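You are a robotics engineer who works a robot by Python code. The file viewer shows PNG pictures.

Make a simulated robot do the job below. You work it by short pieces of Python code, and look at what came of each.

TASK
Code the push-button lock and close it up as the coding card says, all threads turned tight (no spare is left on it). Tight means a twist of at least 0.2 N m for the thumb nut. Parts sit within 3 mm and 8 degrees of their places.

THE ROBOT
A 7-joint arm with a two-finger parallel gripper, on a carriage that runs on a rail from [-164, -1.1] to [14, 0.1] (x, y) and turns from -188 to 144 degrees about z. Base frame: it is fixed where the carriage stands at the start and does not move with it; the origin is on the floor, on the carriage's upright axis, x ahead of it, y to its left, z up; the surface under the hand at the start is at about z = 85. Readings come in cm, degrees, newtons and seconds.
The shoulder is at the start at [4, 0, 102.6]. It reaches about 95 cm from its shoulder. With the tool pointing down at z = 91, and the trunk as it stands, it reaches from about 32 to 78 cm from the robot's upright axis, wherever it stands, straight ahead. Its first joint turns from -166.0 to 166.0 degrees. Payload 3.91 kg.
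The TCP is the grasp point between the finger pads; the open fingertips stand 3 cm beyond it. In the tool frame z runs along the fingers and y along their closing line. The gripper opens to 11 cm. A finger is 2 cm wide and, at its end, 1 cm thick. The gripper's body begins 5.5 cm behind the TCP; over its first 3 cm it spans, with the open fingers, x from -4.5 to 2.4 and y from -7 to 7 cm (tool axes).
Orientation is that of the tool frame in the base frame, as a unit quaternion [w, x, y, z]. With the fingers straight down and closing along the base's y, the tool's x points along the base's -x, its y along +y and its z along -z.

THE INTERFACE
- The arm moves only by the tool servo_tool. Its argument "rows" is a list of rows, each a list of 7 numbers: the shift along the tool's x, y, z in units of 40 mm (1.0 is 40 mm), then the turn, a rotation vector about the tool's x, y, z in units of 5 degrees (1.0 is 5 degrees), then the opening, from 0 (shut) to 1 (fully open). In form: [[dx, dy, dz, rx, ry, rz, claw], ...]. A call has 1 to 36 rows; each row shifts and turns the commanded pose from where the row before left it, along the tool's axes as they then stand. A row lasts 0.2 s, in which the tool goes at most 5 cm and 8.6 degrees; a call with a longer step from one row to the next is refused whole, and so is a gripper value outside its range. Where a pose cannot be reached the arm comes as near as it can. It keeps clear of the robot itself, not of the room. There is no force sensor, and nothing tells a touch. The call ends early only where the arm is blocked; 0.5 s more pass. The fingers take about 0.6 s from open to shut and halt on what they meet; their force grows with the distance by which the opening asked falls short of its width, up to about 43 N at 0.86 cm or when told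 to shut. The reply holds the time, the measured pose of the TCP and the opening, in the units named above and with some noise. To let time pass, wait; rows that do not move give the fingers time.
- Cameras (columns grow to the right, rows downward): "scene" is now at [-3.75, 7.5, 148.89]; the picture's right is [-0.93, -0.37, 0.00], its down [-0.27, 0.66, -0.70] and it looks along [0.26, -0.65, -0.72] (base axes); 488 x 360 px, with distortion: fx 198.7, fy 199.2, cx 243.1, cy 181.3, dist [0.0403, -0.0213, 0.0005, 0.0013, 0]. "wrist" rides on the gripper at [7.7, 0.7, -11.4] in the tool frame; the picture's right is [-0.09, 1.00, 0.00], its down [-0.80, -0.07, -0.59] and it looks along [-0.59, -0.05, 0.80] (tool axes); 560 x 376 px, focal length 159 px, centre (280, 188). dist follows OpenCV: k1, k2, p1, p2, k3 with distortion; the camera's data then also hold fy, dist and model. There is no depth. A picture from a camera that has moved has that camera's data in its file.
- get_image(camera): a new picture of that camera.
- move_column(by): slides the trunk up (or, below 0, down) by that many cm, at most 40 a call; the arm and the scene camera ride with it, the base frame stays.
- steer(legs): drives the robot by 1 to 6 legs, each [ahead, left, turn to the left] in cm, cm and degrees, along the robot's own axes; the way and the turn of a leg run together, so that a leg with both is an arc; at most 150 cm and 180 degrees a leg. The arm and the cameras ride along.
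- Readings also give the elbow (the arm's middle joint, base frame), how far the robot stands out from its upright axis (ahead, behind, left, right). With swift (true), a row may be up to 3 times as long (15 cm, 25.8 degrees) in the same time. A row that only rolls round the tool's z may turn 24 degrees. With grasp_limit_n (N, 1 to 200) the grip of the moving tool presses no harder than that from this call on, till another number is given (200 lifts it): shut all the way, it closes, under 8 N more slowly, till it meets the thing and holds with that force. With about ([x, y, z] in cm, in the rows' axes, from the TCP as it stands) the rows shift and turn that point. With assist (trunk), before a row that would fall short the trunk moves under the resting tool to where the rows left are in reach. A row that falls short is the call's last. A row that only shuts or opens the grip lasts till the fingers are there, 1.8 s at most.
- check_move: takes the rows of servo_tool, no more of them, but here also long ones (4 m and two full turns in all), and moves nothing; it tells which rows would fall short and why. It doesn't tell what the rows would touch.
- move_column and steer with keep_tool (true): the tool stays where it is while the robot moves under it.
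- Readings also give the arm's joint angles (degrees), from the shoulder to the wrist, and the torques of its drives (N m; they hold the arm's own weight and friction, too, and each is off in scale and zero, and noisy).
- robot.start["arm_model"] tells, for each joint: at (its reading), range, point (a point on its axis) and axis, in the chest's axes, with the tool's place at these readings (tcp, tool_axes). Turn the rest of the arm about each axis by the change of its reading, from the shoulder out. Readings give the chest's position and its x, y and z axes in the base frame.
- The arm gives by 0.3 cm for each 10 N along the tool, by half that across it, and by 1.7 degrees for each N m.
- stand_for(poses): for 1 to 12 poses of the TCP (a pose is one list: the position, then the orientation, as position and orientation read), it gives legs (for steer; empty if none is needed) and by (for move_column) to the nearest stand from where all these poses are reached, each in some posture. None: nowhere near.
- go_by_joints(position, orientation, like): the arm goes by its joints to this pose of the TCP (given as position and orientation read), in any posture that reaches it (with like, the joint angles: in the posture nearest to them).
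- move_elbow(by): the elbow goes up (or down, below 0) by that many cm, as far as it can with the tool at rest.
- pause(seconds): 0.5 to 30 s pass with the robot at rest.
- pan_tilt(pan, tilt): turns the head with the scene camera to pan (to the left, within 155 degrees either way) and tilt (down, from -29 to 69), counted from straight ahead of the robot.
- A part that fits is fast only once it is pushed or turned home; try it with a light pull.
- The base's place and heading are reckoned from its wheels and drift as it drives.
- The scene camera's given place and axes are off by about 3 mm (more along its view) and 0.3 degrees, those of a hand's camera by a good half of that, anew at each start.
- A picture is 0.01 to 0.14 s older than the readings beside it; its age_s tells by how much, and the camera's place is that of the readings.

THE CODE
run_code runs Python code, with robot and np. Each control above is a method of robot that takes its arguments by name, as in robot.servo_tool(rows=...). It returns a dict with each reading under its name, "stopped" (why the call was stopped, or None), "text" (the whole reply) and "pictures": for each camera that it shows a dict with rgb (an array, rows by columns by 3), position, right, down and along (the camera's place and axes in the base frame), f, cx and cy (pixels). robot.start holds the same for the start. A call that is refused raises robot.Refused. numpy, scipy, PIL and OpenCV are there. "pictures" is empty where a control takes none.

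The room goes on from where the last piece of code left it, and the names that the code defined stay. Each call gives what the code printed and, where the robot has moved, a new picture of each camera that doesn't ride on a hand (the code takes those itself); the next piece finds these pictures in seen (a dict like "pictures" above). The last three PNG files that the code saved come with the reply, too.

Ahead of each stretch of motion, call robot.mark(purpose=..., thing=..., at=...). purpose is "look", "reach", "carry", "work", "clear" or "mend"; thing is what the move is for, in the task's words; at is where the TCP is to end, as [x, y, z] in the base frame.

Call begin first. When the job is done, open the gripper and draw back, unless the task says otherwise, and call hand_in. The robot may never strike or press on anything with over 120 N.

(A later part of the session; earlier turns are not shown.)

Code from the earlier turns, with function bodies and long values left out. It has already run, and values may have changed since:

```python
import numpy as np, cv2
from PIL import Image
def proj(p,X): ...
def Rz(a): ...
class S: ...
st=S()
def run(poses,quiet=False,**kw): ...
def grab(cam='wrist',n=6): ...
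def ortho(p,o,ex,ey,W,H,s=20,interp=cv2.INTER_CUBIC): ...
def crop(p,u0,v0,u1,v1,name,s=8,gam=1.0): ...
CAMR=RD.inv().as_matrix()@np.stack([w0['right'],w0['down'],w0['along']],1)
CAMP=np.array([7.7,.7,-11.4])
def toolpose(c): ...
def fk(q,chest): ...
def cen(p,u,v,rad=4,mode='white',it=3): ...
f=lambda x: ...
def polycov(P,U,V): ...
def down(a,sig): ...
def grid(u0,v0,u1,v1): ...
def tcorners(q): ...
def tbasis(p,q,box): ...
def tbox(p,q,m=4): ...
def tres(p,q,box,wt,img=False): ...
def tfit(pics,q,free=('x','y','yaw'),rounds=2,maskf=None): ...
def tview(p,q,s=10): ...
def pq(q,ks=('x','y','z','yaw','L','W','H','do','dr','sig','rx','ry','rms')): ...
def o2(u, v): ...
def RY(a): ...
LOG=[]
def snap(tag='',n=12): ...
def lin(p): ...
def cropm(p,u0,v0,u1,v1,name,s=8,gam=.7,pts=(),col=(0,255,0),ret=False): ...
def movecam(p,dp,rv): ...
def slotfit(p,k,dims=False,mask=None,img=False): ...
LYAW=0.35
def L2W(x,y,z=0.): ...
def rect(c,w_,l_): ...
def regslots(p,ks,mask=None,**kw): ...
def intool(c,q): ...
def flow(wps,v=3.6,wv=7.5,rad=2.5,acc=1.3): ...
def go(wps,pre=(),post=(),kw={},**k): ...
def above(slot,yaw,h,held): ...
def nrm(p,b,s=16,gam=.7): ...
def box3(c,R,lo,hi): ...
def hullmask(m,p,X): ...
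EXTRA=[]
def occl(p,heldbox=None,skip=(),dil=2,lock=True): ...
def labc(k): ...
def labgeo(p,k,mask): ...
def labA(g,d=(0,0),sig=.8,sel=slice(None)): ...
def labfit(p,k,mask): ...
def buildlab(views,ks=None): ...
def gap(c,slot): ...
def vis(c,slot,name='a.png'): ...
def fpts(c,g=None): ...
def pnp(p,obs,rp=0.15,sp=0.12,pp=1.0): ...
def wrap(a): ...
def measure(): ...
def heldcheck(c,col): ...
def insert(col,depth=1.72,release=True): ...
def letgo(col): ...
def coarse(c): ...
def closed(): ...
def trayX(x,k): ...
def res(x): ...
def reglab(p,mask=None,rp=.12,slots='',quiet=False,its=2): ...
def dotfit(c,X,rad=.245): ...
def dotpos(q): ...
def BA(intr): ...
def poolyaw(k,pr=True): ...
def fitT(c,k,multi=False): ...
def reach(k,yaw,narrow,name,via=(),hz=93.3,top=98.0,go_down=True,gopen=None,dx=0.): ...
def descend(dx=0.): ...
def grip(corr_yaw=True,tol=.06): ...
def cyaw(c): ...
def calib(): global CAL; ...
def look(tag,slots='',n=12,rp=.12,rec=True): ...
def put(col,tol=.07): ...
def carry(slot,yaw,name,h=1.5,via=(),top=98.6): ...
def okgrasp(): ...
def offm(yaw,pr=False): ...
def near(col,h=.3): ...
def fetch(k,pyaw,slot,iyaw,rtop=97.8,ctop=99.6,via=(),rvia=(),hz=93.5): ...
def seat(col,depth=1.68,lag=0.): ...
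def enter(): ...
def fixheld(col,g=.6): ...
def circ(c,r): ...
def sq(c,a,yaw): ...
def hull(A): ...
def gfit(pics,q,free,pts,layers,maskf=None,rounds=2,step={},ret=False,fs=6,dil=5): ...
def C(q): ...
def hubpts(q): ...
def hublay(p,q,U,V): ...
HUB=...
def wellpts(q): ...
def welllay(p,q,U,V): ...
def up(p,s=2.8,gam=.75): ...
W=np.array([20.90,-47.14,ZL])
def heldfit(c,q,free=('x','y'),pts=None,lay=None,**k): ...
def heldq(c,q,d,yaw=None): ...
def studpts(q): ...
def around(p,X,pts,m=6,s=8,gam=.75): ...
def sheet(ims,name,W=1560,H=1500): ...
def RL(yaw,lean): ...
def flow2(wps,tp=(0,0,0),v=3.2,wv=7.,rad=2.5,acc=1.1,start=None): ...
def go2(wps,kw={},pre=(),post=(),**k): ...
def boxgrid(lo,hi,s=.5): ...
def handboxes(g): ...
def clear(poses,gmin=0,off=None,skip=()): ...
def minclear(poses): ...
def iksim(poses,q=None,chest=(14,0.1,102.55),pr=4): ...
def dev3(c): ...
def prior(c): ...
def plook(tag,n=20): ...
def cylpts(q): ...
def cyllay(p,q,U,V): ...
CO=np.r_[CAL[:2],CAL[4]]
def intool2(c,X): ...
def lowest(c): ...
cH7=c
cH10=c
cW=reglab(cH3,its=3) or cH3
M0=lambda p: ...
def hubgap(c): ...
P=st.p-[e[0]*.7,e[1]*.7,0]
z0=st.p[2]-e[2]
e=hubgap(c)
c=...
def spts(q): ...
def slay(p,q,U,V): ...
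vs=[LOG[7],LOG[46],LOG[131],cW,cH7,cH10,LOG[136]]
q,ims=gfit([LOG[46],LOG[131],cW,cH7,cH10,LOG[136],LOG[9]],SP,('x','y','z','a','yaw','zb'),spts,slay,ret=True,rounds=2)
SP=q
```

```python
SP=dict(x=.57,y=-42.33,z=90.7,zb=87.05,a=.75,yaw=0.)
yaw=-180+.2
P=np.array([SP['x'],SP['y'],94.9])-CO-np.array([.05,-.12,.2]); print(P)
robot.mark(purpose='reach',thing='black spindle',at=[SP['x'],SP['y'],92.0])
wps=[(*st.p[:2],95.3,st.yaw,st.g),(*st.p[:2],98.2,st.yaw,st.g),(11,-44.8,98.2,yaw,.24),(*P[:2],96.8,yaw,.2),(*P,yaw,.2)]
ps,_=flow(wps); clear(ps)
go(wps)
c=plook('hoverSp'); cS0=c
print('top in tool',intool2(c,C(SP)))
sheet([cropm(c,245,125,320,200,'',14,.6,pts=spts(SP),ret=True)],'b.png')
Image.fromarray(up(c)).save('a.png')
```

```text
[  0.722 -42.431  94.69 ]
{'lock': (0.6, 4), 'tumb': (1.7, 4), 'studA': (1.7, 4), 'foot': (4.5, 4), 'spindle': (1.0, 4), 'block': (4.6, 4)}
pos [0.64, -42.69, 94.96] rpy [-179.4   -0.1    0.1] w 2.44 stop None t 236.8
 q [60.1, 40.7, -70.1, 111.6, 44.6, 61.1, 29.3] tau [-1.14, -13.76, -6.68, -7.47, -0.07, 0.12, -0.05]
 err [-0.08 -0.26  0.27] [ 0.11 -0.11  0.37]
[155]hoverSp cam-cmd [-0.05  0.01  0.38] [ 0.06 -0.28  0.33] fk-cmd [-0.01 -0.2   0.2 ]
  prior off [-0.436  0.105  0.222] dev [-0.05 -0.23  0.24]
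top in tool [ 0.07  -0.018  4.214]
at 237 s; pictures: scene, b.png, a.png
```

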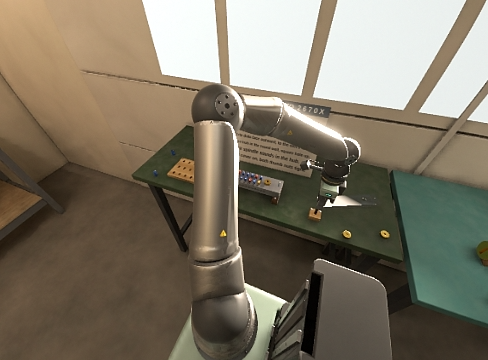

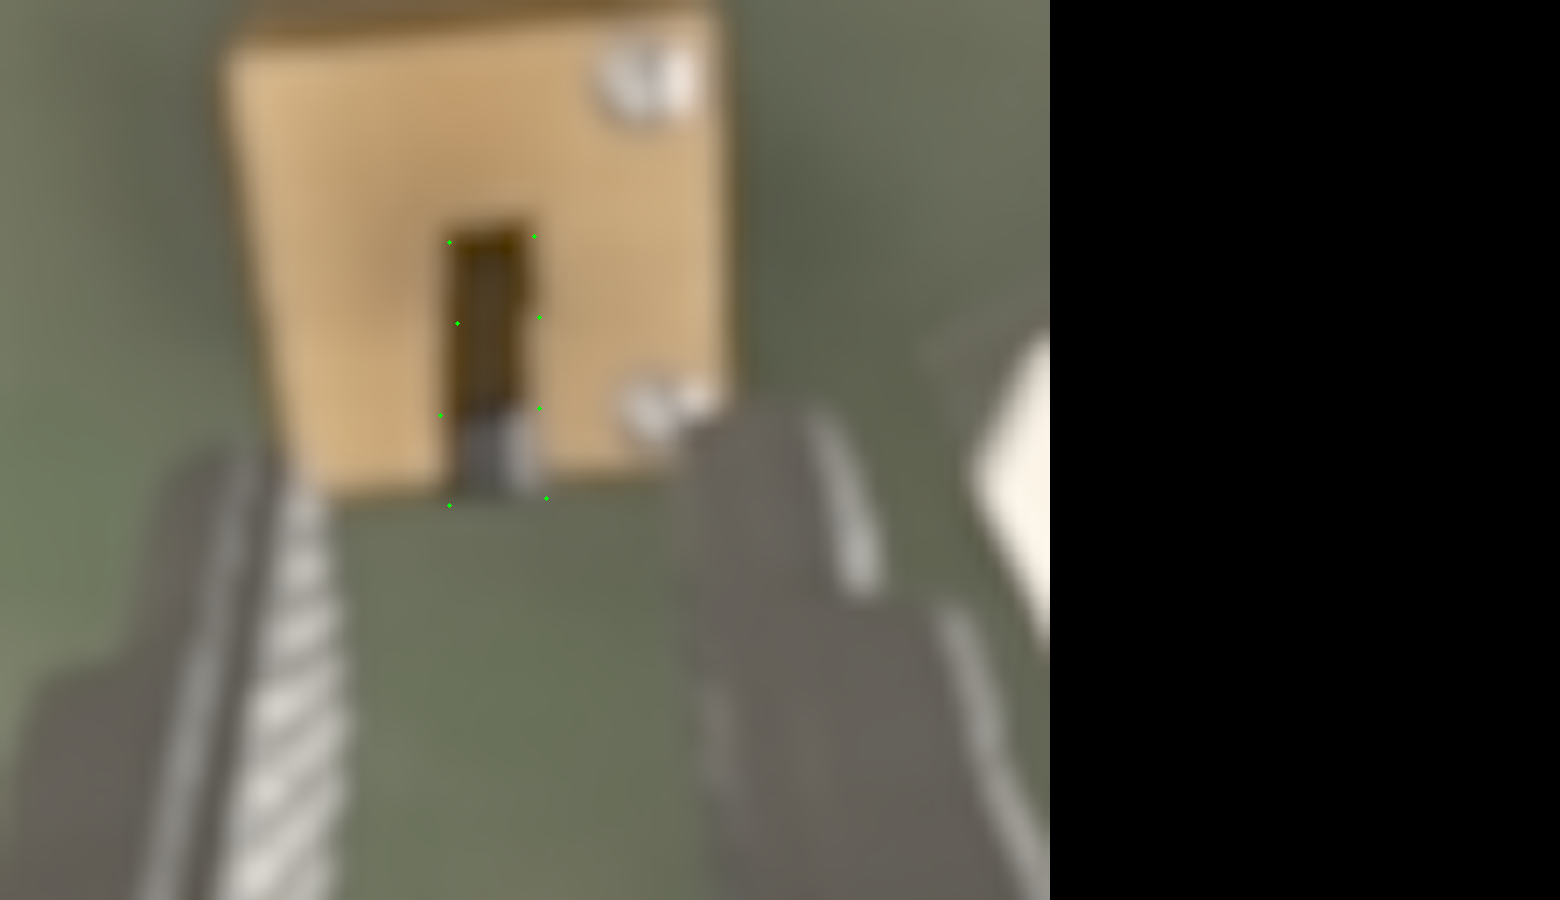

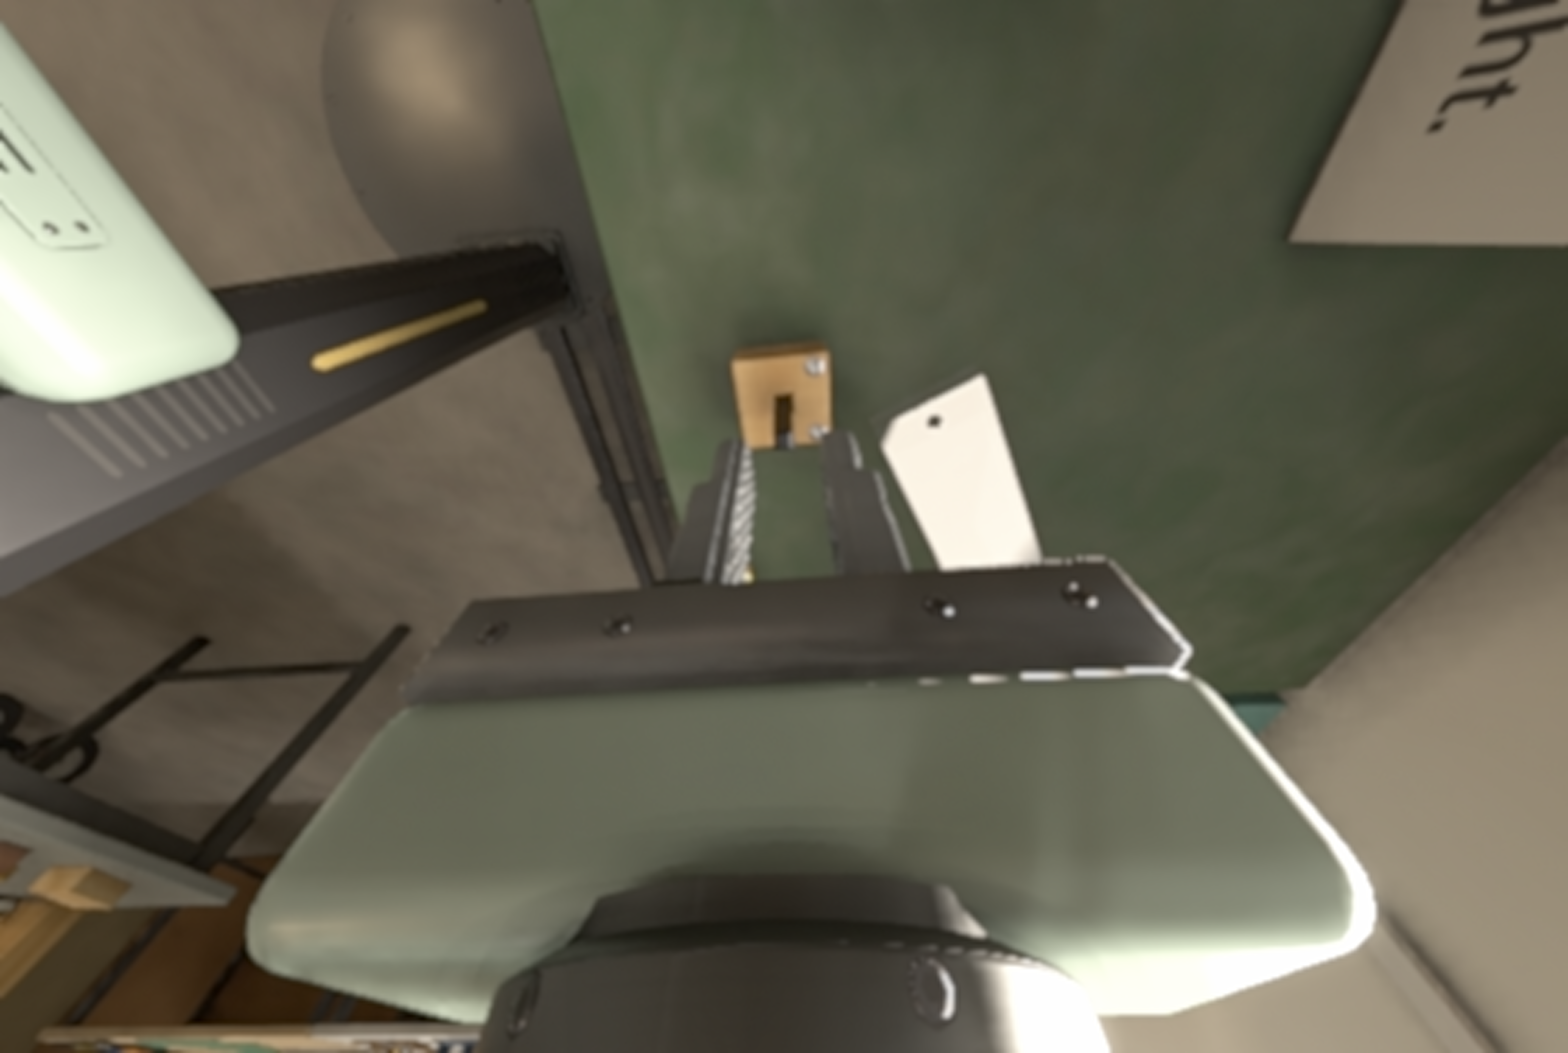

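```python
P=st.p+[.05,-.05,-2.9]
go([(*P,st.yaw,st.g)],v=2,acc=.8)
c=plook('graspSp'); cS1=c
print('top in tool',intool2(c,C(SP)))
sheet([cropm(c,255,140,310,195,'',20,.6,pts=spts(SP),ret=True)],'b.png')
```

```text
pos [0.57, -42.45, 91.98] rpy [-179.4   -0.1    0.2] w 2.44 stop None t 238.1
 q [62.1, 42.6, -66.8, 113.1, 47.3, 58.0, 27.5] tau [-0.56, -14.6, -6.84, -6.91, -0.18, 0.13, -0.07]
 err [-0.2   0.03  0.19] [ 0.23 -0.11  0.37]
[156]graspSp cam-cmd [-0.09 -0.02  0.19] [ 0.15 -0.31  0.27] fk-cmd [ 0.   -0.05  0.16]
  prior off [-0.485  0.3    0.165] dev [-0.1  -0.01  0.17]
top in tool [0.082 0.125 1.256]
at 238 s; pictures: scene, b.png
```

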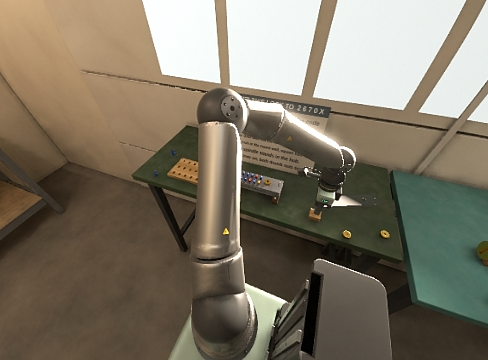

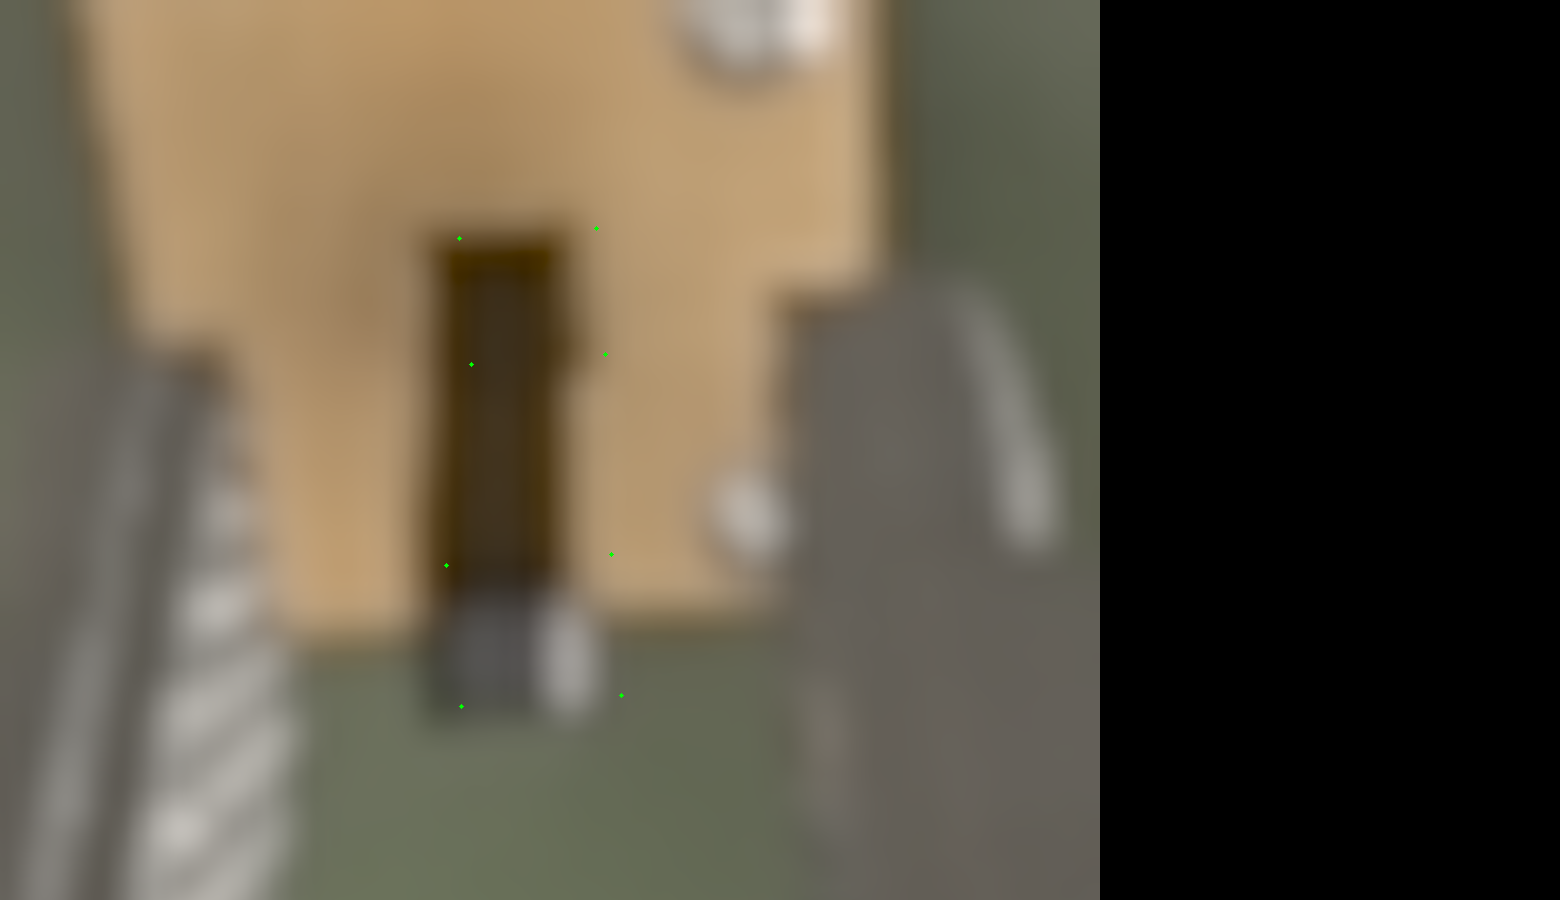

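```python
run([(st.p,st.R,0.)],grasp_limit_n=15)
cS2=c=plook('closedSp')
robot.mark(purpose='carry',thing='black spindle',at=[20.9,-47.1,96.5])
go([(*(st.p+[0,0,3.2]),st.yaw,0)],v=1.5,acc=.6)
cS3=c=plook('liftSp')
sheet([cropm(p,260,125,305,190,'',16,.6,ret=True) for p in(cS2,cS3)],'b.png')
```

```text
pos [0.58, -42.45, 91.98] rpy [-179.4   -0.1    0.2] w 0.69 stop None t 239.7
 q [62.0, 42.6, -66.8, 113.1, 47.3, 58.0, 27.5] tau [-0.59, -13.68, -6.59, -7.26, -0.04, 0.24, -0.1]
 err [-0.19  0.03  0.19] [ 0.23 -0.11  0.37]
[157]closedSp cam-cmd [-0.08 -0.02  0.19] [ 0.16 -0.32  0.27] fk-cmd [ 0.08 -0.08  0.16]
  prior off [-0.447  0.287  0.165] dev [-0.06 -0.03  0.17]
pos [0.67, -42.72, 95.15] rpy [-179.4   -0.1    0.2] w 0.69 stop None t 241.2
 q [59.6, 40.8, -70.7, 111.4, 44.5, 61.8, 29.4] tau [0.33, -12.96, -6.34, -7.94, -0.09, 0.16, -0.01]
 err [-0.1  -0.24  0.16] [ 0.23 -0.11  0.37]
[158]liftSp cam-cmd [-0.06 -0.1   0.18] [ 0.27 -0.37  0.26] fk-cmd [ 0.11 -0.16  0.19]
  prior off [-0.391  0.131  0.166] dev [ 0.   -0.2   0.17]
at 241 s; pictures: scene, b.png
```

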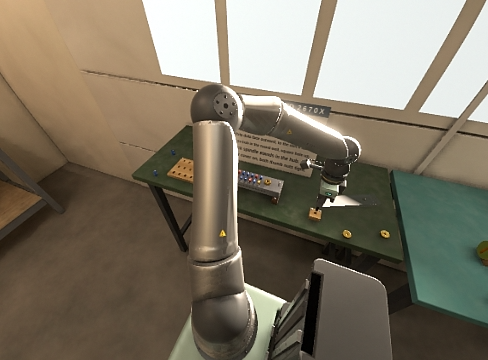

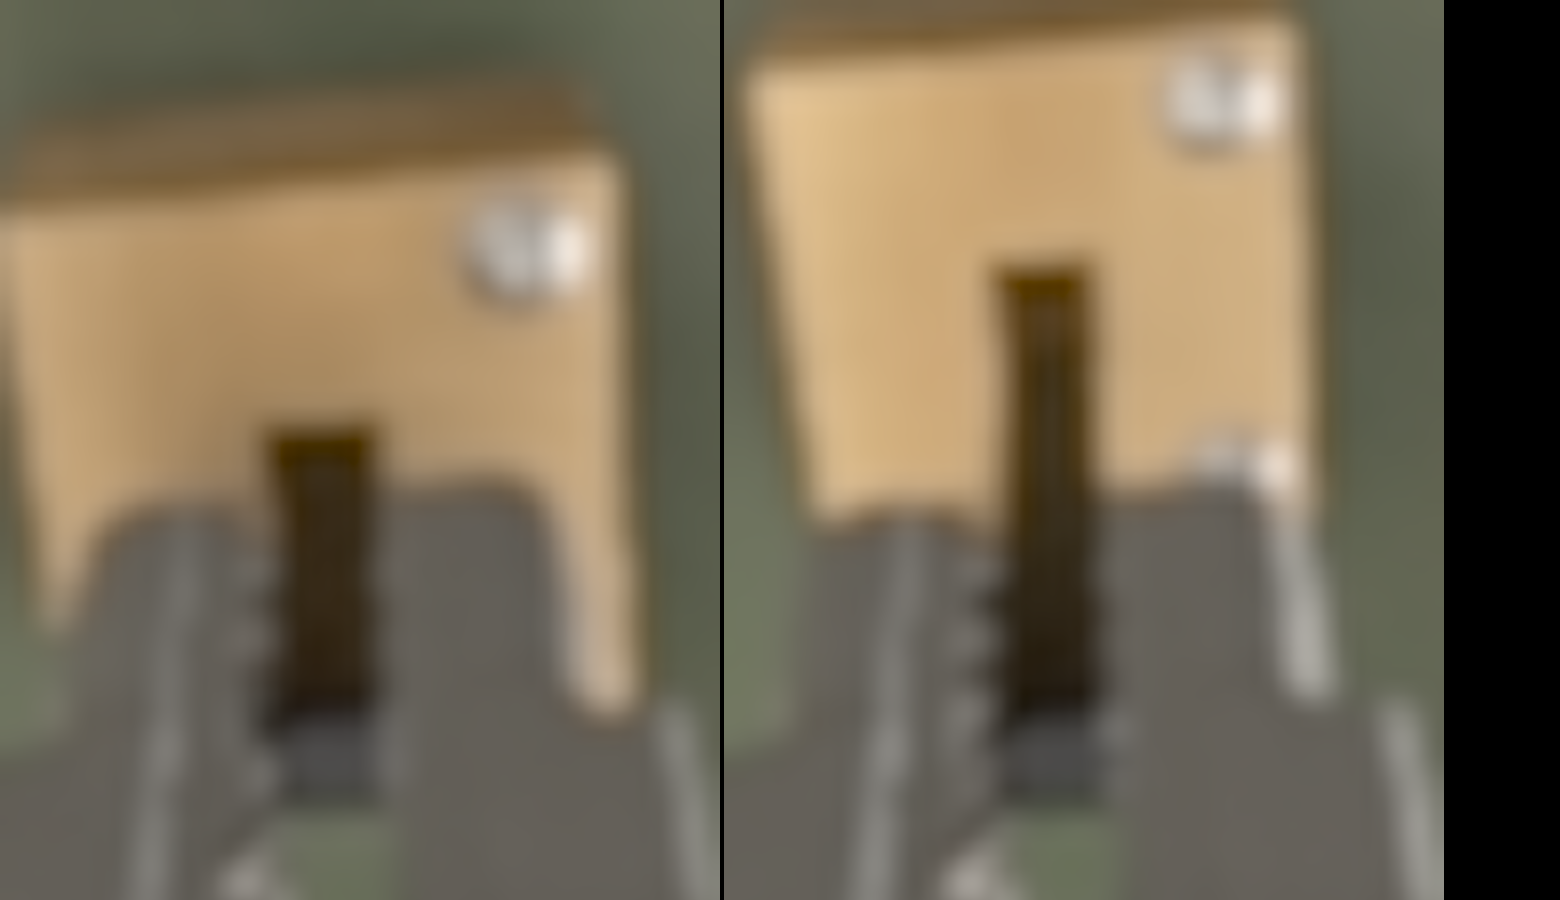

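```python
st.held=np.array([.26,.04,1.26]); st.hs=np.array([.45,.45,0]); st.hh=5.6
HB=np.array([20.94,-47.10,91.85])
yaw=-180+LYAW
P=np.r_[HB[:2],101.6]-RY(yaw).apply([*st.held[:2],0])-np.array([-.3,.12,.15]); print(P)
go([(*st.p[:2],98.5,yaw,0),(9,-44.3,101.6,yaw,0),(*P,yaw,0)],v=3.2)
cS4=c=look('hoverSp2',n=24,rec=False)
pt,Rt=toolpose(c)
def heldsp(c,L,d=None,a=.8):
    pt,Rt=toolpose(c); d=st.held if d is None else d
    return pt+Rt.apply(np.r_[sq(d,a,0),sq(d+[0,0,L],a,0)])
sheet([cropm(c,262,122,302,184,'',18,.6,ret=True),cropm(c,262,122,302,184,'',18,.6,pts=np.r_[heldsp(c,5.),sq(HB,.9,LYAW)],ret=True)],'b.png')
```

```text
[ 20.98  -47.182 101.45 ]
pos [21.21, -47.33, 101.64] rpy [-179.4    0.     0.1] w 0.69 stop None t 243.8
 q [31.6, 40.8, -78.1, 104.3, 42.4, 71.6, 57.2] tau [-0.3, -13.59, -6.88, -7.65, -0.01, 0.12, -0.15]
 err [ 0.23 -0.15  0.19] [0.11 0.   0.22]
[159]hoverSp2 cam-cmd [ 0.25 -0.26  0.14] [ 0.01 -0.16  0.19] fk-cmd [ 0.24 -0.15  0.07]
reg 384950XZYC| [-0.6    0.361  0.026  0.008 -0.02  -0.156] rms 0.062
  off [-0.348  0.125  0.162] prior [-0.183  0.177  0.125] [ 0.02 -0.18  0.04]
at 244 s; pictures: scene, b.png
```

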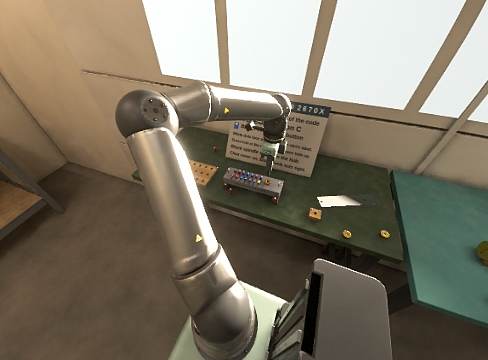

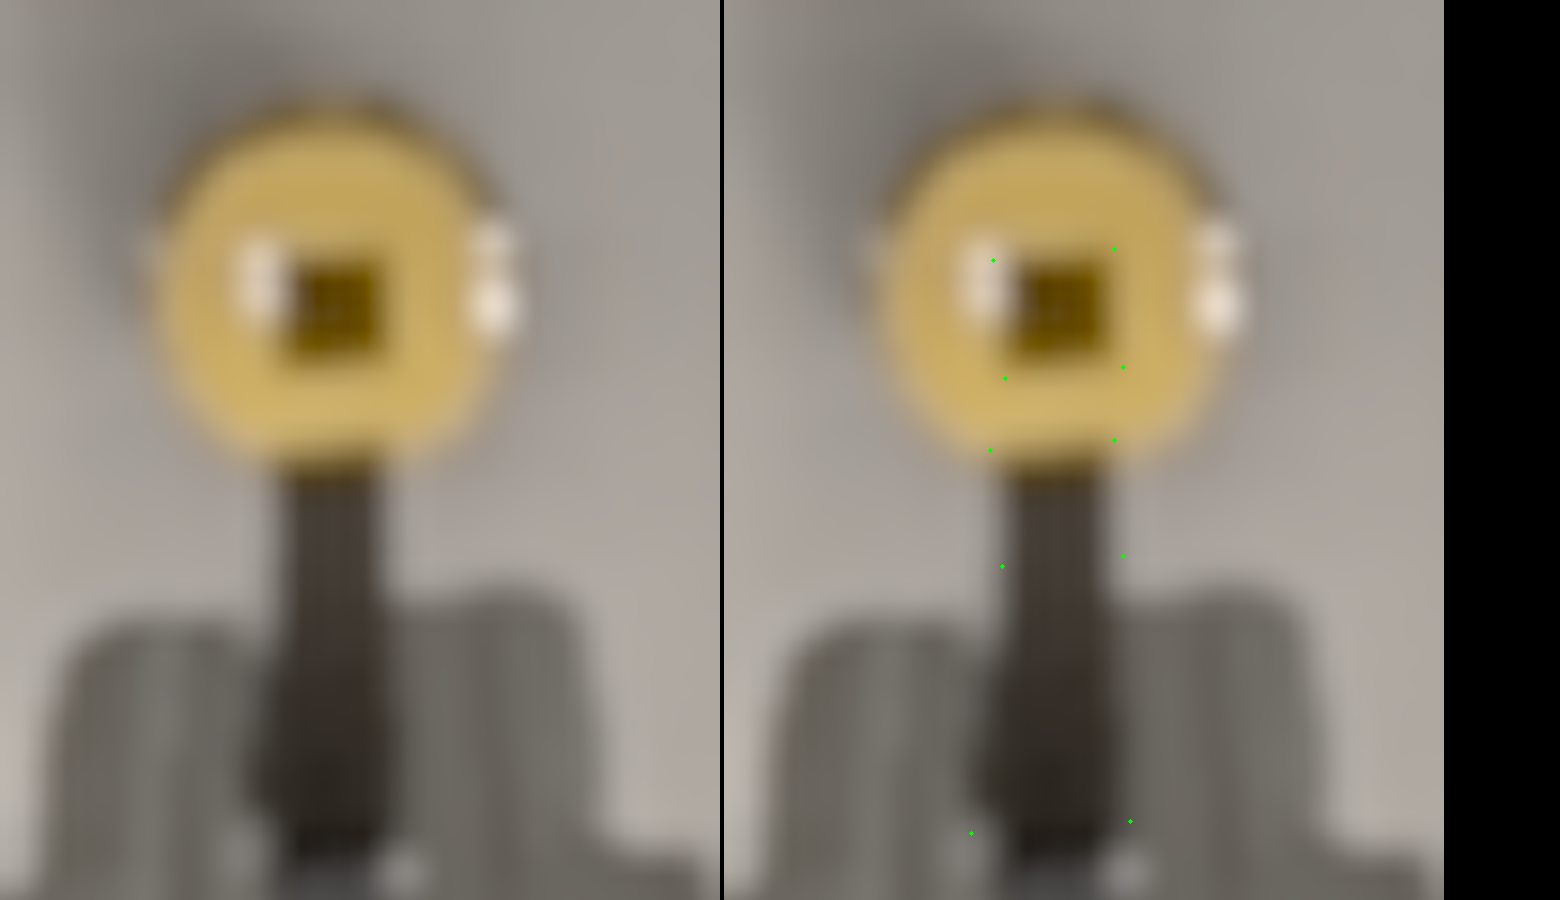

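```python
def lum(p): return ((p['f32']/255)**2.2)@[.3,.55,.15]
def toolray(u,v,z):
    d=CAMR@np.array([(u-280)/159,(v-188)/159,1.]); return CAMP+d*(z-CAMP[2])/d[2]
np.set_printoptions(linewidth=200)
L_=lum(cS4); print((L_[143:160,274:288]*100).round(0).astype(int))
print(CAMR,CAMP,cS4['f'],cS4['cx'],cS4['cy'])
for p in(cS2,cS3): print((lum(p)[164:180,278:284].mean(1)*100).round(1))
print((lum(cS2)[147:156,279:282].mean(1)*100).round(1))
q,ims=gfit([cS4],dict(HUB,x=HB[0],y=HB[1],z=91.85,H=.95,yaw=LYAW),('x','y','yaw','a'),hubpts,hublay,maskf=lambda p:p['mask']*0+(1-cv2.dilate(((lum(p)>.5)|(np.arange(376)[:,None]>145)).astype(np.uint8),np.ones((2,2),np.uint8))),ret=True)
sheet(ims,'b.png')
```

```text
[[27 28 28 26 24 24 24 24 25 26 27 27 28 26]
 [27 29 29 29 29 29 29 28 28 28 28 28 28 26]
 [25 28 29 29 28 27 26 25 24 25 27 27 26 23]
 [21 25 25 22 19 18 16 14 14 18 24 24 21 19]
 [18 19 17 11  7  6  5  4  5 11 18 19 17 16]
 [17 17 13  5  2  1  1  1  2  7 15 18 17 17]
 [18 18 13  5  1  1  1  1  1  6 15 18 18 18]
 [19 19 14  5  1  1  1  1  1  6 15 19 19 19]
 [20 19 14  6  1  1  1  1  1  6 16 20 19 20]
 [20 20 14  6  1  1  1  1  1  6 15 20 20 20]
 [21 19 13  5  1  1  1  1  1  6 15 20 20 19]
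 [20 19 13  5  1  1  1  1  1  5 12 16 15 14]
 [16 16 11  4  1  0  0  0  1  2  6  8  8  7]
 [ 9 10  8  3  1  0  0  0  1  1  3  4  4  4]
 [ 4  6  5  2  1  0  0  0  0  1  3  4  4  4]
 [ 3  4  3  1  0  0  0  0  0  1  2  3  4  4]
 [ 3  3  2  1  0  0  0  0  0  1  2  3  4  4]]
[[-0.088 -0.8   -0.593]
 [ 0.996 -0.07  -0.053]
 [ 0.    -0.596  0.803]] [  7.7   0.7 -11.4] 158.9 280.0 188.0
[0.3 0.3 0.2 0.2 0.1 0.3 0.7 1.2 1.4 1.3 1.1 1.7 3.5 4.3 4.2 4.1]
[0.2 0.2 0.2 0.1 0.1 0.3 0.8 1.2 1.2 1.1 1.1 1.7 3.4 4.3 4.3 4.4]
[13.2 12.9 12.5  9.8  3.9  0.6  0.2  0.3  0.2]
  fit {'x': 20.97, 'y': -47.1, 'z': 91.85, 'r': 1.3, 'H': 0.95, 'a': 0.86, 'yaw': -5.79, 'rms': 11.66}
at 244 s; pictures: b.png
```

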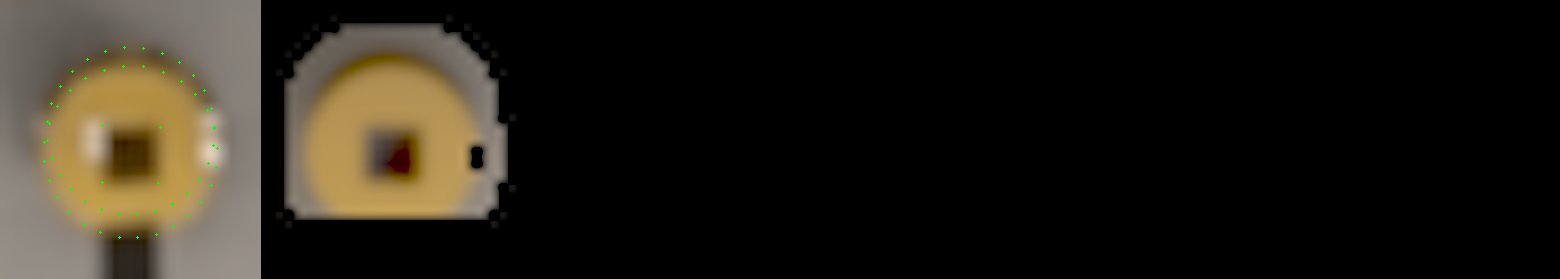

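```python
for z in(1.0,1.11,1.26): print(z,'far',toolray(280.5,175.55,z),'near',toolray(280.5,169.9,z))
print('block hole near edge',toolray(280,150.55,4.9))
for z in(5.9,6.0,6.11,6.26): print(z,toolray(279.97,146.3,z))
print(toolray(279.97,150.5,4.9),toolray(276.5,150.5,4.9),toolray(283.45,150.5,4.9))
# block hole in the earlier picture
print((lum(cS1)[146:158,273:287]*100).round(0).astype(int))
pt,Rt=toolpose(cS4); print(pt+Rt.apply([.27,.04,6.1])-[20.96,-47.1,91.85])
```

```text
1.0 far [-0.044  0.059  1.   ] near [0.549 0.11  1.   ]
1.11 far [-0.113  0.053  1.11 ] near [0.485 0.105 1.11 ]
1.26 far [-0.207  0.045  1.26 ] near [0.399 0.097 1.26 ]
block hole near edge [0.708 0.077 4.9  ]
5.9 [0.789 0.081 5.9  ]
6.0 [0.749 0.077 6.   ]
6.11 [0.705 0.073 6.11 ]
6.26 [0.645 0.068 6.26 ]
[0.714 0.075 4.9  ] [ 0.747 -0.301  4.9  ] [0.681 0.451 4.9  ]
[[14 13 13 12 12 12 13 13 14 15 16 17 18 20]
 [13 12 12 12 12 12 12 12 13 14 15 17 18 19]
 [12 12 11 11 11 11 11 12 13 14 15 16 18 19]
 [11 11 11 11 10 10 11 11 12 13 14 16 17 19]
 [10 10 10  9  9  8  8  9  9  9 10 14 17 18]
 [10  9  8  5  4  4  4  4  4  4  6 11 16 18]
 [10  9  7  3  1  1  1  1  1  1  4 10 15 17]
 [ 9  9  8  3  1  0  0  0  0  1  3  9 14 17]
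 [ 9  9  8  3  1  0  0  0  0  1  3  8 14 16]
 [ 9 10  8  3  1  0  0  0  0  1  3  7 13 16]
 [10 10  8  3  1  0  0  0  0  1  2  6 12 16]
 [11 11  8  3  1  0  0  0  0  0  2  6 12 16]]
[-0.039  0.008  3.663]
at 244 s; pictures: none, as the robot has not moved
```

```python
st.held=np.array([.26,.075,1.0]); SLEN=5.25; HB=np.array([20.95,-47.10,91.85])
def spgap(c):
    pt,Rt=toolpose(c); e=pt+Rt.apply(st.held+[0,0,SLEN])-HB; print('foot-hole',e.round(3), 'top edge',(lum(c)[168:179,279:283].mean(1)*100).round(1))
    sheet([cropm(c,262,130,302,184,'',18,.6,ret=True),cropm(c,262,130,302,184,'',18,.6,pts=np.r_[heldsp(c,SLEN),sq(HB,.88,LYAW),circ(HB,1.3)],ret=True)],'b.png')
    return e
e=spgap(cS4)
P=st.p-e+[.0,-.09,.35]
go([(*P,st.yaw,0)],v=1.8,acc=.7)
c=look('nearSp',n=24,rec=False); e=spgap(c)
```

```text
foot-hole [-0.038 -0.027  3.513] top edge [0.1 0.2 0.8 1.1 1.2 1.1 1.1 2.2 4.5 5.3 5.1]
pos [20.96, -47.35, 98.49] rpy [-179.4    0.     0.1] w 0.69 stop None t 245.3
 q [33.2, 42.3, -75.2, 106.7, 44.7, 68.0, 55.4] tau [-0.34, -14.08, -7.13, -7.69, -0.11, 0.22, -0.02]
 err [-0.06 -0.11  0.2 ] [0.11 0.   0.22]
[160]nearSp cam-cmd [-0.15 -0.08  0.11] [-0.02 -0.17  0.14] fk-cmd [ 0.03 -0.05  0.12]
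reg 84950XZYC| [-0.322  0.279  0.03  -0.01  -0.002 -0.121] rms 0.069
  off [-0.47   0.218  0.14 ] prior [-0.406  0.24   0.157] [-0.03 -0.17  0.02]
foot-hole [-0.123 -0.003  0.328] top edge [ 0.1  0.2  0.7  1.1  1.2  1.1  1.5  5.8 14.  18.1 18.7]
at 245 s; pictures: scene, b.png
```

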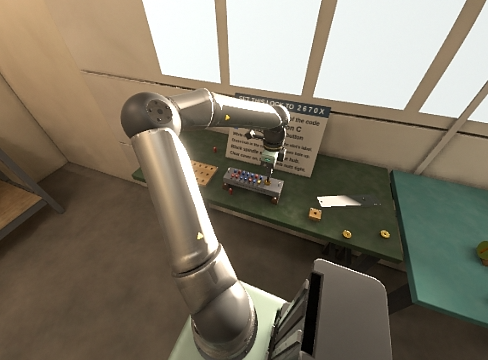

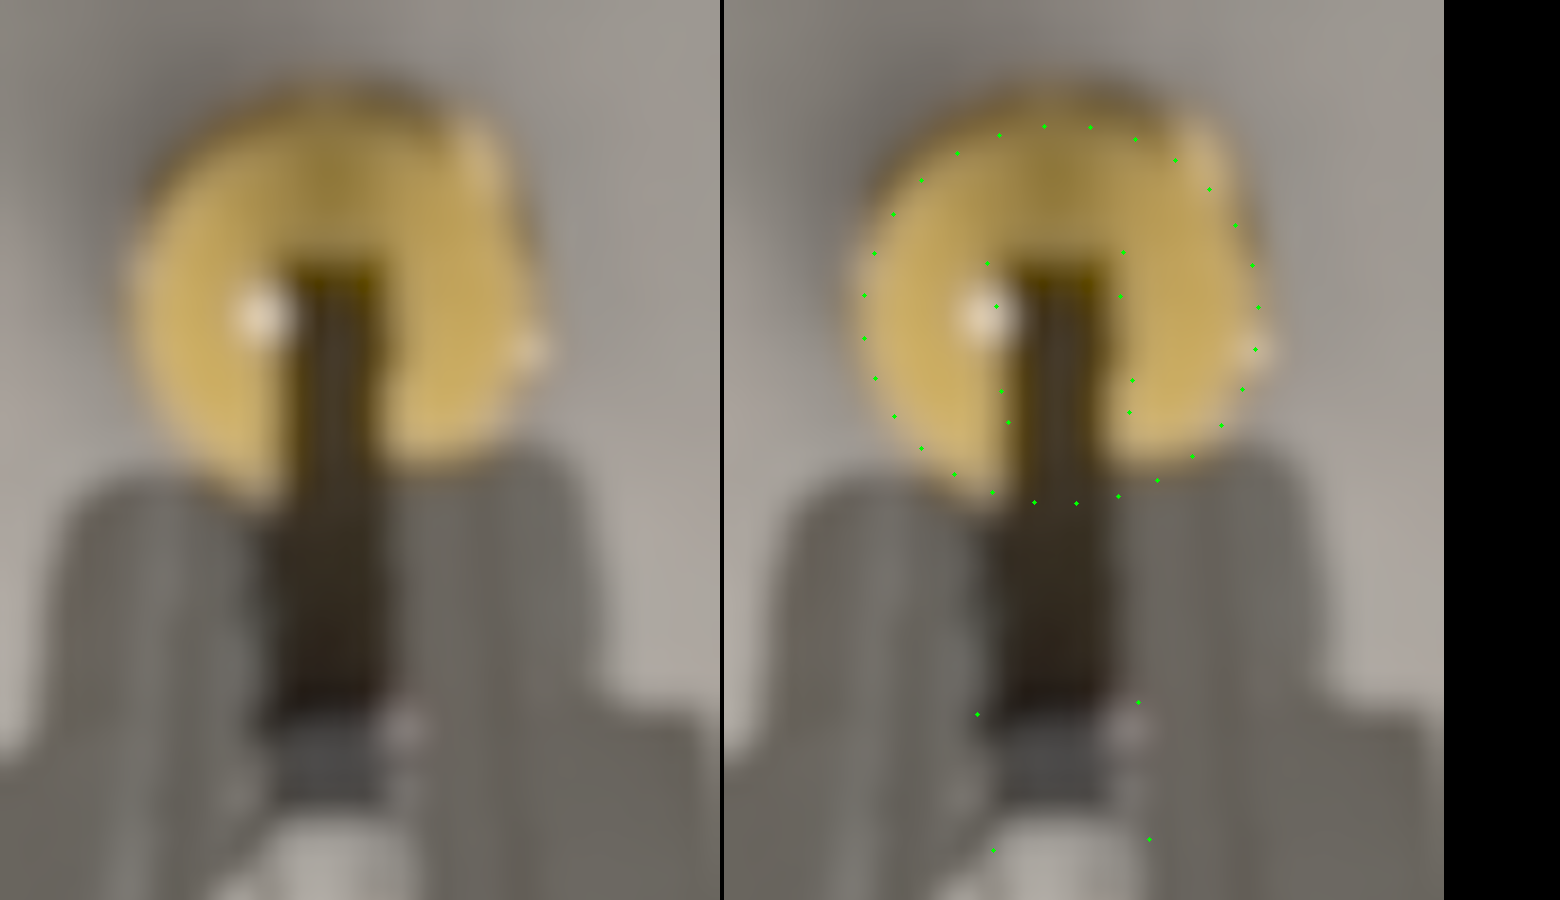

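```python
P=st.p+[.09,0,-.1]
run([(P,st.R,0)]*2)
c=look('nearSp',n=24,rec=False); e=spgap(c)
```

```text
pos [21.05, -47.32, 98.39] rpy [-179.4    0.     0.1] w 0.69 stop None t 246.0
 q [33.1, 42.4, -75.1, 106.7, 44.8, 67.9, 55.6] tau [-0.43, -13.97, -7.22, -7.52, -0.08, 0.15, -0.11]
 err [-0.06 -0.08  0.2 ] [0.11 0.   0.22]
[161]nearSp cam-cmd [ 0.01 -0.08  0.22] [ 0.03 -0.09  0.16] fk-cmd [ 0.09 -0.08  0.13]
reg 384950XZYC| [-0.452  0.225 -0.069  0.016 -0.016 -0.205] rms 0.073
  off [-0.432  0.177  0.15 ] prior [-0.38   0.239  0.159] [ 0.05 -0.11 -0.04]
foot-hole [-0.002 -0.036  0.238] top edge [ 0.1  0.2  0.8  1.2  1.2  1.1  1.3  4.   9.8 13.1 14.2]
at 246 s; pictures: scene, b.png
```

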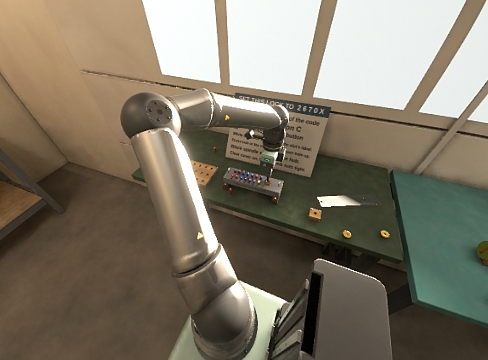

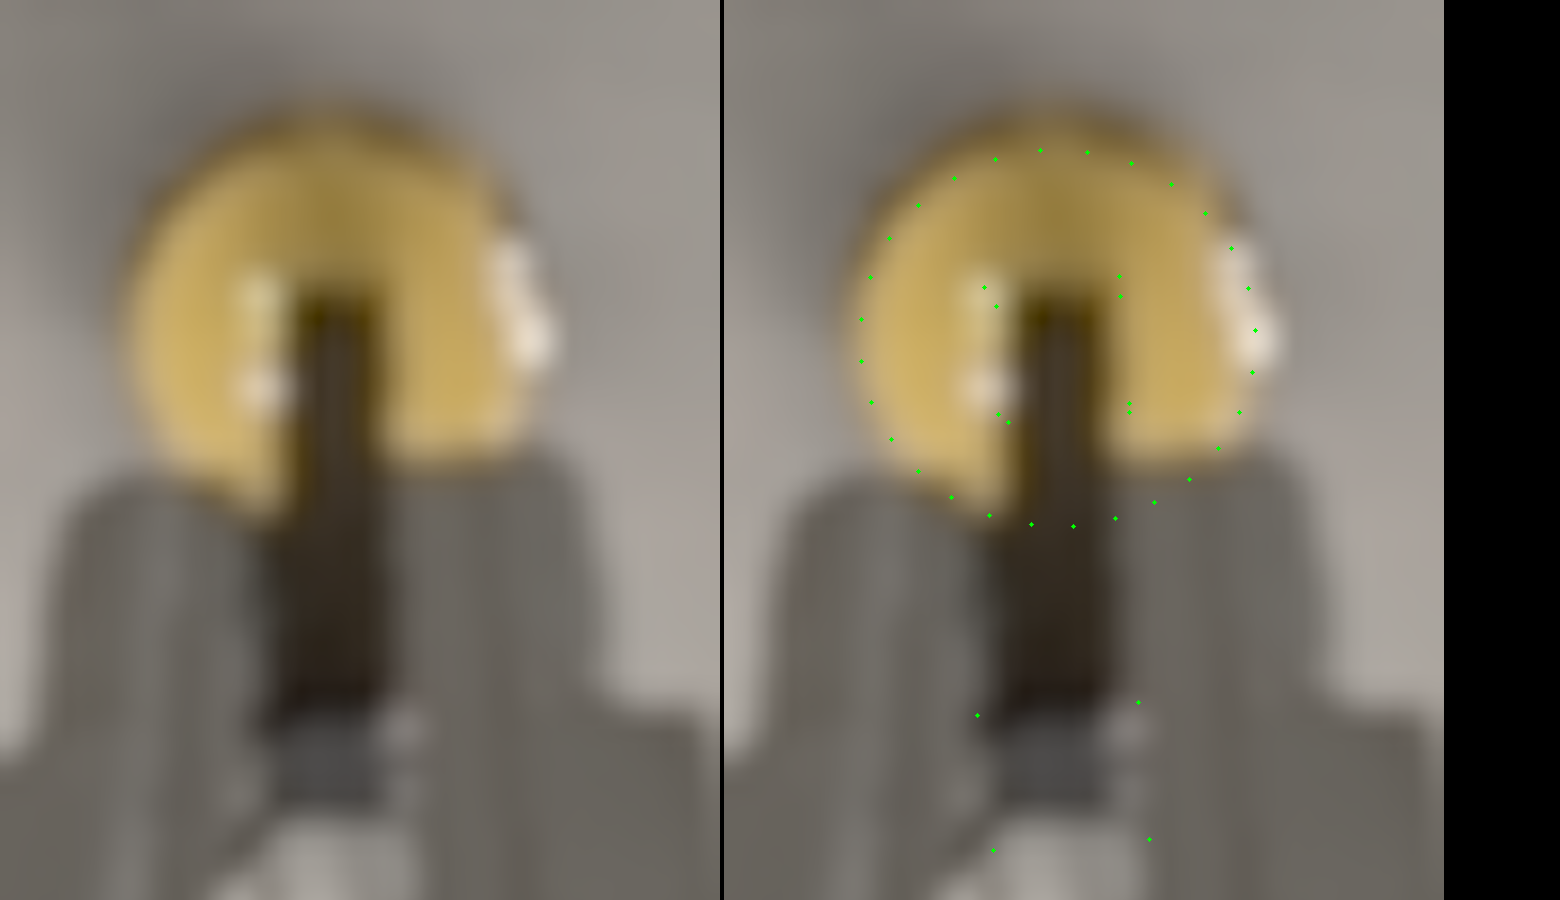

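```python
P=st.p+[.01,.0,0]; z0=st.p[2]-e[2]
run([(np.r_[P[:2],z0+z],st.R,0) for z in(.14,.0,-.2,-.5)])
c=look('enterSp',n=24,rec=False); e=spgap(c)
```

```text
pos [21.08, -47.4, 97.73] rpy [-179.4    0.     0.1] w 0.69 stop None t 247.3
 q [33.6, 42.8, -74.3, 107.1, 45.4, 67.1, 55.2] tau [-0.55, -14.29, -7.15, -7.54, -0.08, 0.06, -0.11]
 err [-0.04 -0.16  0.28] [0.11 0.   0.22]
[162]enterSp cam-cmd [ 0.08 -0.03  0.27] [ 0.07 -0.17  0.15] fk-cmd [ 0.06 -0.13  0.13]
reg 84950XZYC| [-0.484  0.145 -0.166  0.002 -0.028 -0.12 ] rms 0.071
  off [-0.398  0.133  0.099] prior [-0.386  0.182  0.196] [ 0.07 -0.19  0.03]
foot-hole [ 0.052 -0.077 -0.551] top edge [ 0.1  0.2  0.7  1.2  1.2  1.1  1.3  3.8  9.  11.5 11.2]
at 247 s; pictures: scene, b.png
```

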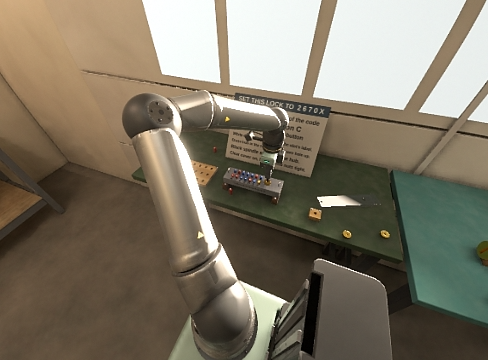

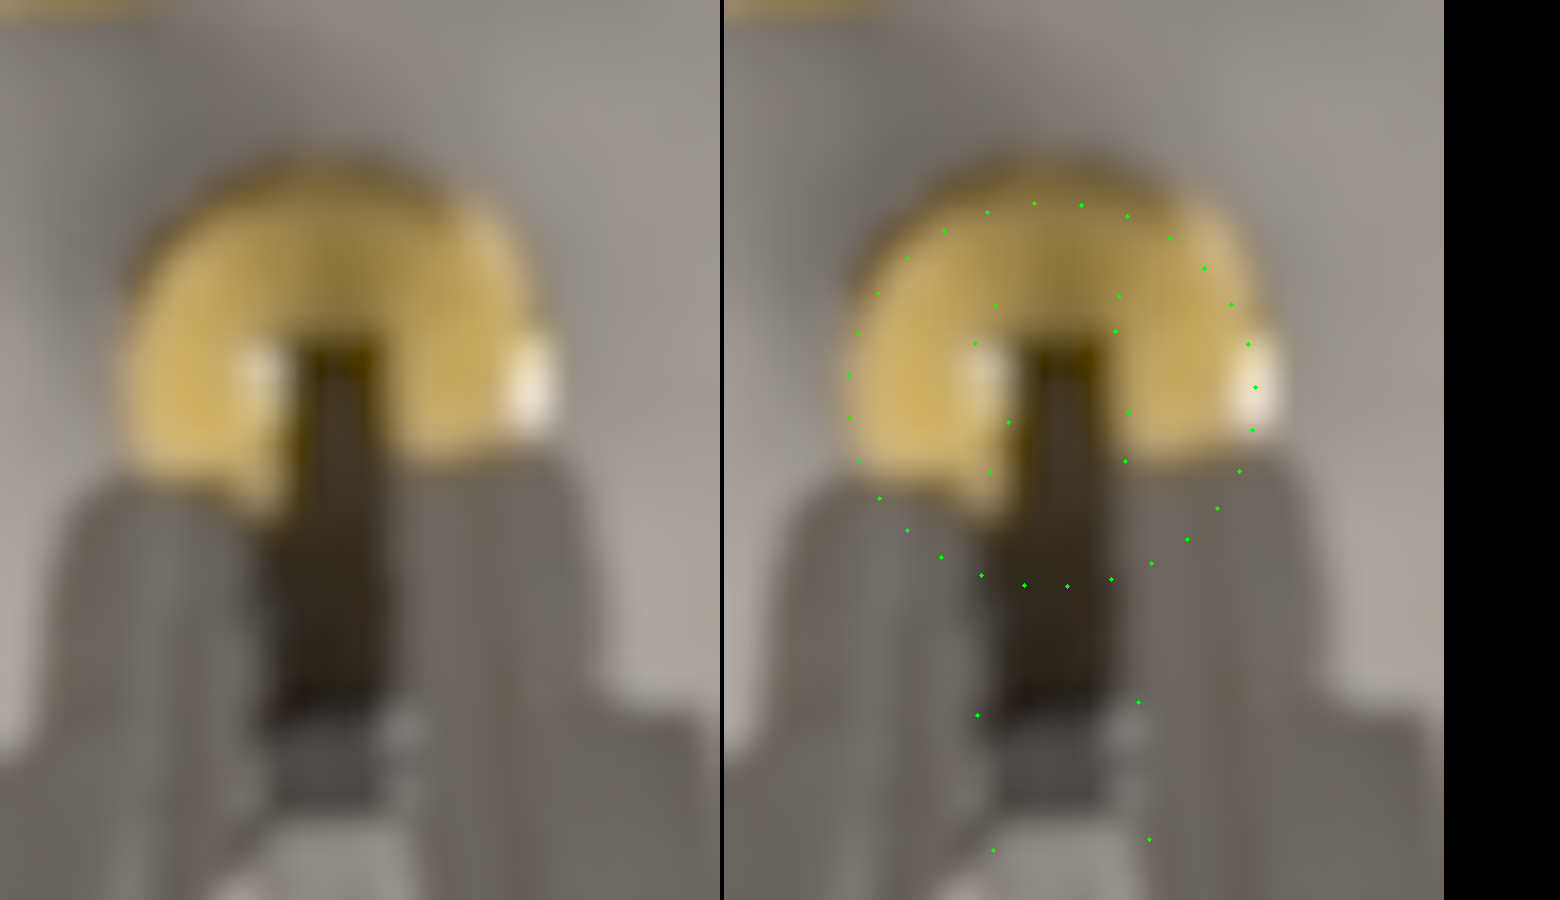

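```python
P=st.p+[-.04,.04,0]; z0=st.p[2]-e[2]
run([(np.r_[P[:2],z0+z],st.R,0) for z in(-.8,-1.15,-1.38)])
cS5=c=look('inSp',n=24,rec=False); e=spgap(c)
robot.mark(purpose='clear',thing='black spindle in the hub',at=[*st.p[:2],100.5])
run([(st.p,st.R,.17)]); st.held=None
EXTRA.append(box3(HB,Rz(0),(-.45,-.45,0),(.45,.45,4.2)))
cS6=c=look('relSp',n=24,rec=False)
print((lum(c)[165:181,279:283].mean(1)*100).round(1))
sheet([cropm(p,262,130,302,184,'',18,.6,ret=True) for p in(cS5,cS6)],'c.png')
```

```text
pos [21.06, -47.28, 96.89] rpy [-179.4    0.    -0. ] w 0.69 stop None t 248.1
 q [33.8, 43.1, -73.6, 107.8, 46.0, 66.1, 54.8] tau [-0.91, -14.12, -6.97, -7.35, -0.06, 0.17, -0.15]
 err [-0.02 -0.08  0.27] [0.   0.   0.22]
[163]inSp cam-cmd [0.01 0.08 0.21] [ 0.04 -0.19  0.04] fk-cmd [ 0.15 -0.08  0.2 ]
reg 84950XZYC| [-0.464  0.107  0.037  0.004 -0.051 -0.068] rms 0.073
  off [-0.447  0.196  0.245] prior [-0.338  0.241  0.22 ] [ 0.05 -0.24 -0.02]
foot-hole [-0.032  0.023 -1.234] top edge [ 0.1  0.2  0.7  1.1  1.1  1.   1.4  4.8 11.6 14.7 14.2]
pos [21.06, -47.28, 96.88] rpy [-179.4    0.    -0. ] w 1.92 stop None t 248.7
 q [33.8, 43.2, -73.6, 107.8, 46.0, 66.1, 54.8] tau [-0.25, -13.63, -6.63, -7.32, -0.16, 0.21, -0.11]
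 err [-0.02 -0.08  0.26] [0.   0.   0.22]
[164]relSp cam-cmd [0.01 0.09 0.21] [ 0.03 -0.19  0.05] fk-cmd [ 0.14 -0.07  0.15]
reg 84950XZYC|tray0 [-0.434  0.11   0.     0.007 -0.033 -0.048] rms 0.075
  off [-0.413  0.205  0.201] prior [-0.341  0.244  0.193] [ 0.04 -0.22  0.  ]
[ 0.3  0.3  0.3  0.3  0.6  1.2  1.7  1.8  1.6  1.8  5.  11.7 15.1 15.1 14.9 14.9]
at 249 s; pictures: scene, b.png, c.png
```

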